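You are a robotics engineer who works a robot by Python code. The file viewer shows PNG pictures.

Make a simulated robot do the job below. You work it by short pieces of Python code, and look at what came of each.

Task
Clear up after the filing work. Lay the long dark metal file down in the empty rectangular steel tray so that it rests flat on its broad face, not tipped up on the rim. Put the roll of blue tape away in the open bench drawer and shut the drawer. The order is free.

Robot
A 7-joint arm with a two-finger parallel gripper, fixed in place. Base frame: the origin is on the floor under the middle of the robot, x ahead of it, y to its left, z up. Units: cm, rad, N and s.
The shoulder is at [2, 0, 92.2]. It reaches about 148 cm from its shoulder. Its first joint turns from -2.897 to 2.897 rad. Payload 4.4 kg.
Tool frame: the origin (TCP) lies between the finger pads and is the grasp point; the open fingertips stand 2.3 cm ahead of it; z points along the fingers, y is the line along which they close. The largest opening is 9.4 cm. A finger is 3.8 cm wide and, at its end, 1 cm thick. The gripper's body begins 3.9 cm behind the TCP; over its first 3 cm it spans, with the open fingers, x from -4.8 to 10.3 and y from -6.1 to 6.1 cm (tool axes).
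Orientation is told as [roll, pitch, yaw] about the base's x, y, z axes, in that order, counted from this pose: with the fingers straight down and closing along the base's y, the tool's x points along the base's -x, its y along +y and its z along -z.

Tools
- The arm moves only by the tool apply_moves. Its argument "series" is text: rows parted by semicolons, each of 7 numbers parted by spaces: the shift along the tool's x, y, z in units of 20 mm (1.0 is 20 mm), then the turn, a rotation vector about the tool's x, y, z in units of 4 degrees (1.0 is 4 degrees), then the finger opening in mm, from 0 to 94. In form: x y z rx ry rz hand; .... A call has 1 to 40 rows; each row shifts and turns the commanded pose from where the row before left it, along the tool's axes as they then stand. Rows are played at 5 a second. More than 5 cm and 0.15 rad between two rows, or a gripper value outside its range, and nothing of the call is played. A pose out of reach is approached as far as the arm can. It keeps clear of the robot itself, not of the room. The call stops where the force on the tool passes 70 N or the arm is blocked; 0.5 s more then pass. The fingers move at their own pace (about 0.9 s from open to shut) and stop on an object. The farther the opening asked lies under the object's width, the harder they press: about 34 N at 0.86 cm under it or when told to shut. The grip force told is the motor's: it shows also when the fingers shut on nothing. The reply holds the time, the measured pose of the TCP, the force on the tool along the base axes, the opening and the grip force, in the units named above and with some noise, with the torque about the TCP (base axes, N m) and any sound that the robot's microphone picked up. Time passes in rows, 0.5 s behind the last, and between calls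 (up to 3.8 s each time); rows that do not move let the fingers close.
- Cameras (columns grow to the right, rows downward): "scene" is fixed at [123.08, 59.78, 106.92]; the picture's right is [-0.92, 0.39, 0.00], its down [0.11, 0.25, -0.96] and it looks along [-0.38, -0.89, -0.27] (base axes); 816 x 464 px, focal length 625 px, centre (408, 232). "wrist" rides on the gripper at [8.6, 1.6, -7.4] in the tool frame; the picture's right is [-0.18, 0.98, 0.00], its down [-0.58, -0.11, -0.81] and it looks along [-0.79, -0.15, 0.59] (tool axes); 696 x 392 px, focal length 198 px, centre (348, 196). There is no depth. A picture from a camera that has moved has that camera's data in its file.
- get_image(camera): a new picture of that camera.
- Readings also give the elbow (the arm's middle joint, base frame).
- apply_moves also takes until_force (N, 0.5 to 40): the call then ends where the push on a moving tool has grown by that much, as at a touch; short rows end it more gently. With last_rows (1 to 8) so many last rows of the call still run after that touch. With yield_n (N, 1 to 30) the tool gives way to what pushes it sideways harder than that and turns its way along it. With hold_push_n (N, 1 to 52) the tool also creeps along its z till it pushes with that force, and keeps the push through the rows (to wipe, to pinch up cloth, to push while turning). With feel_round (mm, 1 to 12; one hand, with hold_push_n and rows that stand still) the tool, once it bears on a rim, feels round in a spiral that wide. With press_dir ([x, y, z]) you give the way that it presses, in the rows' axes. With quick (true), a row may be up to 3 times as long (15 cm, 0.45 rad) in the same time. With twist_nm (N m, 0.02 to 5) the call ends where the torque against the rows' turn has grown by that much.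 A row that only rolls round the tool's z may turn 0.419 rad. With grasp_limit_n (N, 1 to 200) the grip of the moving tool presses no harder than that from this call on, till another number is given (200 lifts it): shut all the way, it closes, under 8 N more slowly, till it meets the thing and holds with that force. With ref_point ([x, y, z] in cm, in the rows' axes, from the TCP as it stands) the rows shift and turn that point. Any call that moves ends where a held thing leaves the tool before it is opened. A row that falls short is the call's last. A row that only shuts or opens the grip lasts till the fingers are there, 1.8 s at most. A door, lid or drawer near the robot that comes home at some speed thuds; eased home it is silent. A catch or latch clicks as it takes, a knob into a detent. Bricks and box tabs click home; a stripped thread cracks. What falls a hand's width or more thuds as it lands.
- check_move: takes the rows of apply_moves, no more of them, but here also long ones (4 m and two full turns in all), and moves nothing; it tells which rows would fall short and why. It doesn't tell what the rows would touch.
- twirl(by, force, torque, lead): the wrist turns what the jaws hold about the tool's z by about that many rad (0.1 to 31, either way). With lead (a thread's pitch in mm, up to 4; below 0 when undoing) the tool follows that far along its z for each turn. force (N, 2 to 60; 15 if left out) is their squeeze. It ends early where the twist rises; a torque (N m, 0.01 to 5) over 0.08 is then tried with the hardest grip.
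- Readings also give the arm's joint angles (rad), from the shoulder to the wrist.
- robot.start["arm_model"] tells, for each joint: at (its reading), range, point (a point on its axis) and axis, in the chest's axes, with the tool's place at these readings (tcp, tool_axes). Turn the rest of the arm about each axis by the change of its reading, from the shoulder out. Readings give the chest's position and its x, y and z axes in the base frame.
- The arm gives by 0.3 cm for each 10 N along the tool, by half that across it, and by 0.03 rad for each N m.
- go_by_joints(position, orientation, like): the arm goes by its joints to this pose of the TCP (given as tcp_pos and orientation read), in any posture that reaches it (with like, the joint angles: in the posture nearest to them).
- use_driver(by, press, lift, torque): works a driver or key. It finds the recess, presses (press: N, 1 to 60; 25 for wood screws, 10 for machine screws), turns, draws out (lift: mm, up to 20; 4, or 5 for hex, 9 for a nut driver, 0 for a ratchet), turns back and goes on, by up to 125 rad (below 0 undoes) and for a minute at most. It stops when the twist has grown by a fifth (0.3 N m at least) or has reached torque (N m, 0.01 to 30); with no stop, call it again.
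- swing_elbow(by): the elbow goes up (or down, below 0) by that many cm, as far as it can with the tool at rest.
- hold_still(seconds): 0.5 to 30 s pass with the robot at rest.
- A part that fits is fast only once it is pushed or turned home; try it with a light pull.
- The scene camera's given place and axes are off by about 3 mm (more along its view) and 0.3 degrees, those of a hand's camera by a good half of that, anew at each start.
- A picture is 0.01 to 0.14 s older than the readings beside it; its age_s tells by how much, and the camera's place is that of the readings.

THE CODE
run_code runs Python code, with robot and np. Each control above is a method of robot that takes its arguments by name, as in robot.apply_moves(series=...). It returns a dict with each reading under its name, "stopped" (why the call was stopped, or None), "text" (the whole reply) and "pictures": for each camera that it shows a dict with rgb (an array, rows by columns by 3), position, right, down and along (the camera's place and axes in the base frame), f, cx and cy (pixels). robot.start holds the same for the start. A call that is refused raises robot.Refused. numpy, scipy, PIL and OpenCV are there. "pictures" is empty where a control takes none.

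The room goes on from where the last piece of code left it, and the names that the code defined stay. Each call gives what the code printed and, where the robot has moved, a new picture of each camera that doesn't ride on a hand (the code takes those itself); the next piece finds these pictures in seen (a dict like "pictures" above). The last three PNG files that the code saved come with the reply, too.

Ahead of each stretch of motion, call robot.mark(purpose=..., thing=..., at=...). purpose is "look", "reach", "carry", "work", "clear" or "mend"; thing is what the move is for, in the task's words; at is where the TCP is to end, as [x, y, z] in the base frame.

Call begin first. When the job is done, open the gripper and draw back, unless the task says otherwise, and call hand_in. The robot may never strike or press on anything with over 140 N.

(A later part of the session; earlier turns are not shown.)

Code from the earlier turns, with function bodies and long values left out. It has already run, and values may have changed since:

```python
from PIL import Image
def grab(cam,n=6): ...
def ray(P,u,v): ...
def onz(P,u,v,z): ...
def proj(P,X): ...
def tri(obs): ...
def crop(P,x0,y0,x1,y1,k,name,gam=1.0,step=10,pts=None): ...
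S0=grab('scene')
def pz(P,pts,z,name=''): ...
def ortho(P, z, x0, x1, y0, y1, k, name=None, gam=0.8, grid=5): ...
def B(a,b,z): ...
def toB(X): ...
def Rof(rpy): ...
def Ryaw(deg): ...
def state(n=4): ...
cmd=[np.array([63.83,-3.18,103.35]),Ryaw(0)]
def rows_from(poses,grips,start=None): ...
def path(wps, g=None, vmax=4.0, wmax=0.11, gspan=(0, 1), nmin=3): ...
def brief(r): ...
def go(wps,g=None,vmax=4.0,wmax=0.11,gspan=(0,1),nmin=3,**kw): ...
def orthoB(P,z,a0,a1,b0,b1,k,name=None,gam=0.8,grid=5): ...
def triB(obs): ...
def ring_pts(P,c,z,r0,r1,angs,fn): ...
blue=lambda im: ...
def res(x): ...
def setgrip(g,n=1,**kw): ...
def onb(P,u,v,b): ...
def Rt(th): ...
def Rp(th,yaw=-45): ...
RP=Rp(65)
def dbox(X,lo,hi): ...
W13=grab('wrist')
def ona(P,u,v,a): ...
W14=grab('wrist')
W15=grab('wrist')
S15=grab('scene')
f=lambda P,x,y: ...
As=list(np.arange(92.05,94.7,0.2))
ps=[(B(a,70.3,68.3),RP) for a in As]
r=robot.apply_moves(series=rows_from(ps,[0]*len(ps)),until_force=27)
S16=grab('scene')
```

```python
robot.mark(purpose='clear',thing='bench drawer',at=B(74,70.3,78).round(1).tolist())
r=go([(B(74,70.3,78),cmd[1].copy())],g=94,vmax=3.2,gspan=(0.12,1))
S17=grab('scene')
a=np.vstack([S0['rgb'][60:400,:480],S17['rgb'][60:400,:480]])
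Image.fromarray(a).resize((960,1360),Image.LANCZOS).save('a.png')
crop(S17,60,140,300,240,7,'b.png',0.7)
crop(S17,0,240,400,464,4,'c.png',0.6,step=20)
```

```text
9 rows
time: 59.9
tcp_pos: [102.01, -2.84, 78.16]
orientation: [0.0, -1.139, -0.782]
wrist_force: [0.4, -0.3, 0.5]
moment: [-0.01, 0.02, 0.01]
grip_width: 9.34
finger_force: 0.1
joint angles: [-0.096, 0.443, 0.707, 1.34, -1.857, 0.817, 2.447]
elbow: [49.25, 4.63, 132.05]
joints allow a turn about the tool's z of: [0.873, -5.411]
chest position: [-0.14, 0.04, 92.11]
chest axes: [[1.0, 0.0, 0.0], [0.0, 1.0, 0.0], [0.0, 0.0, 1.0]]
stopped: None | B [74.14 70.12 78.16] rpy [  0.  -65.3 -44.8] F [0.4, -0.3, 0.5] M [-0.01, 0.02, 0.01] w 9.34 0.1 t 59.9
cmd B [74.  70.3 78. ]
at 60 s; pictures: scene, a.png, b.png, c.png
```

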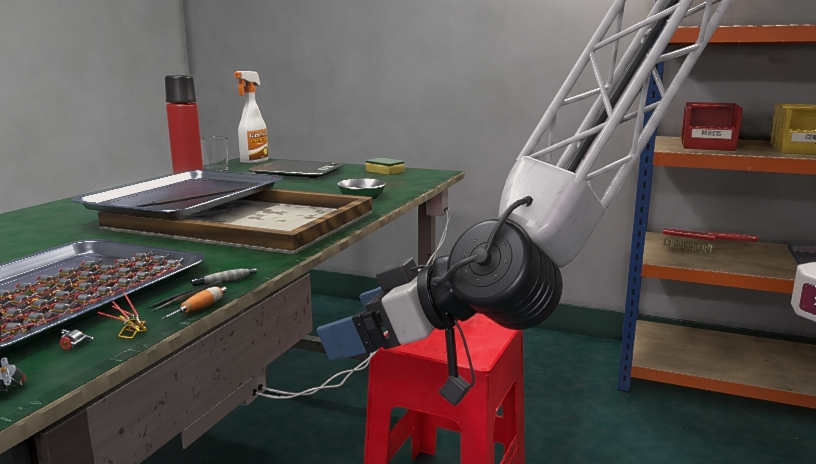

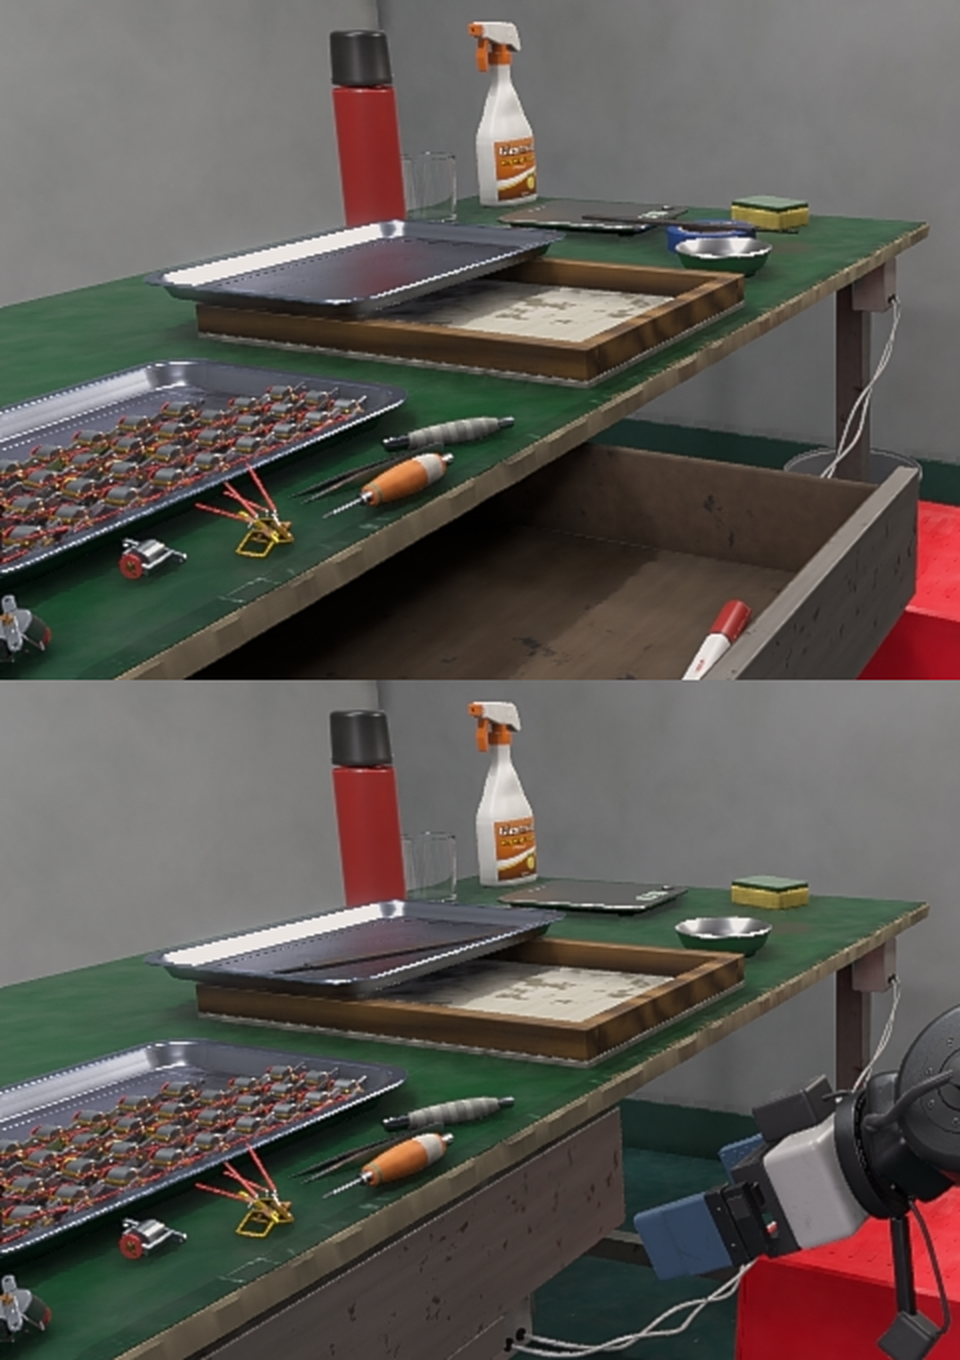

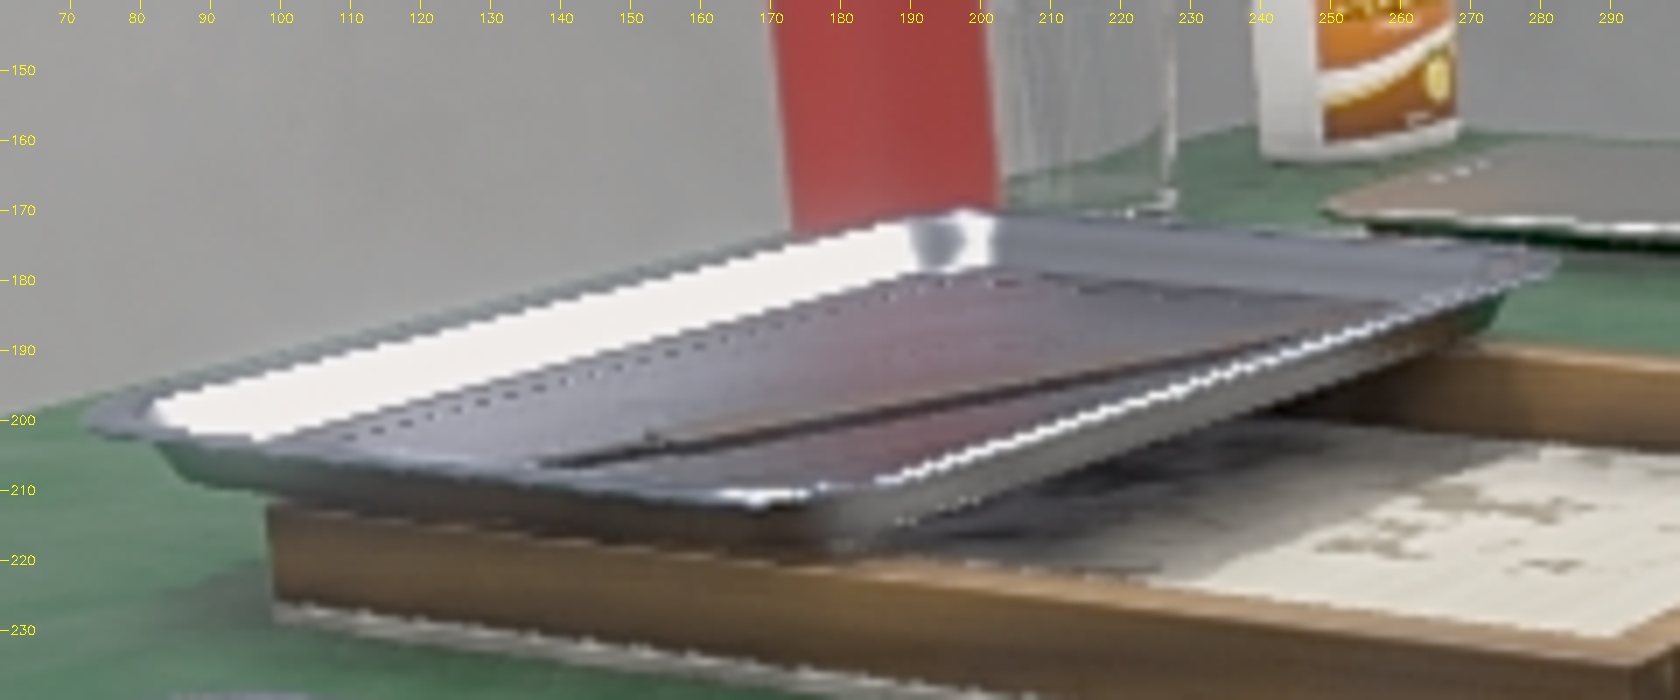

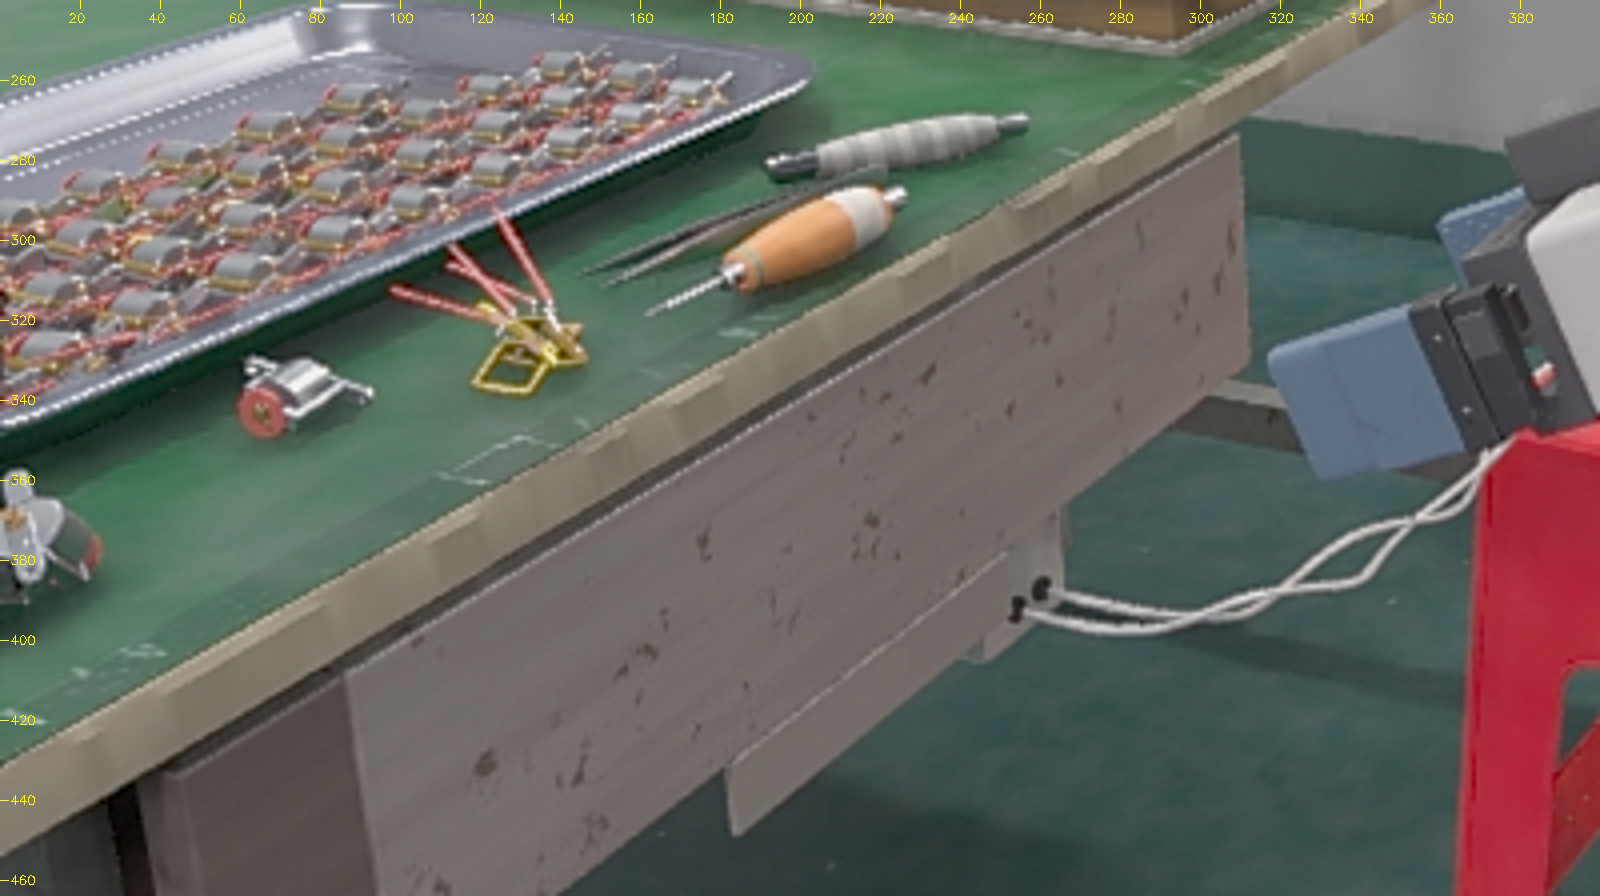

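Request:
hand_in()

```text
Handed in.
```

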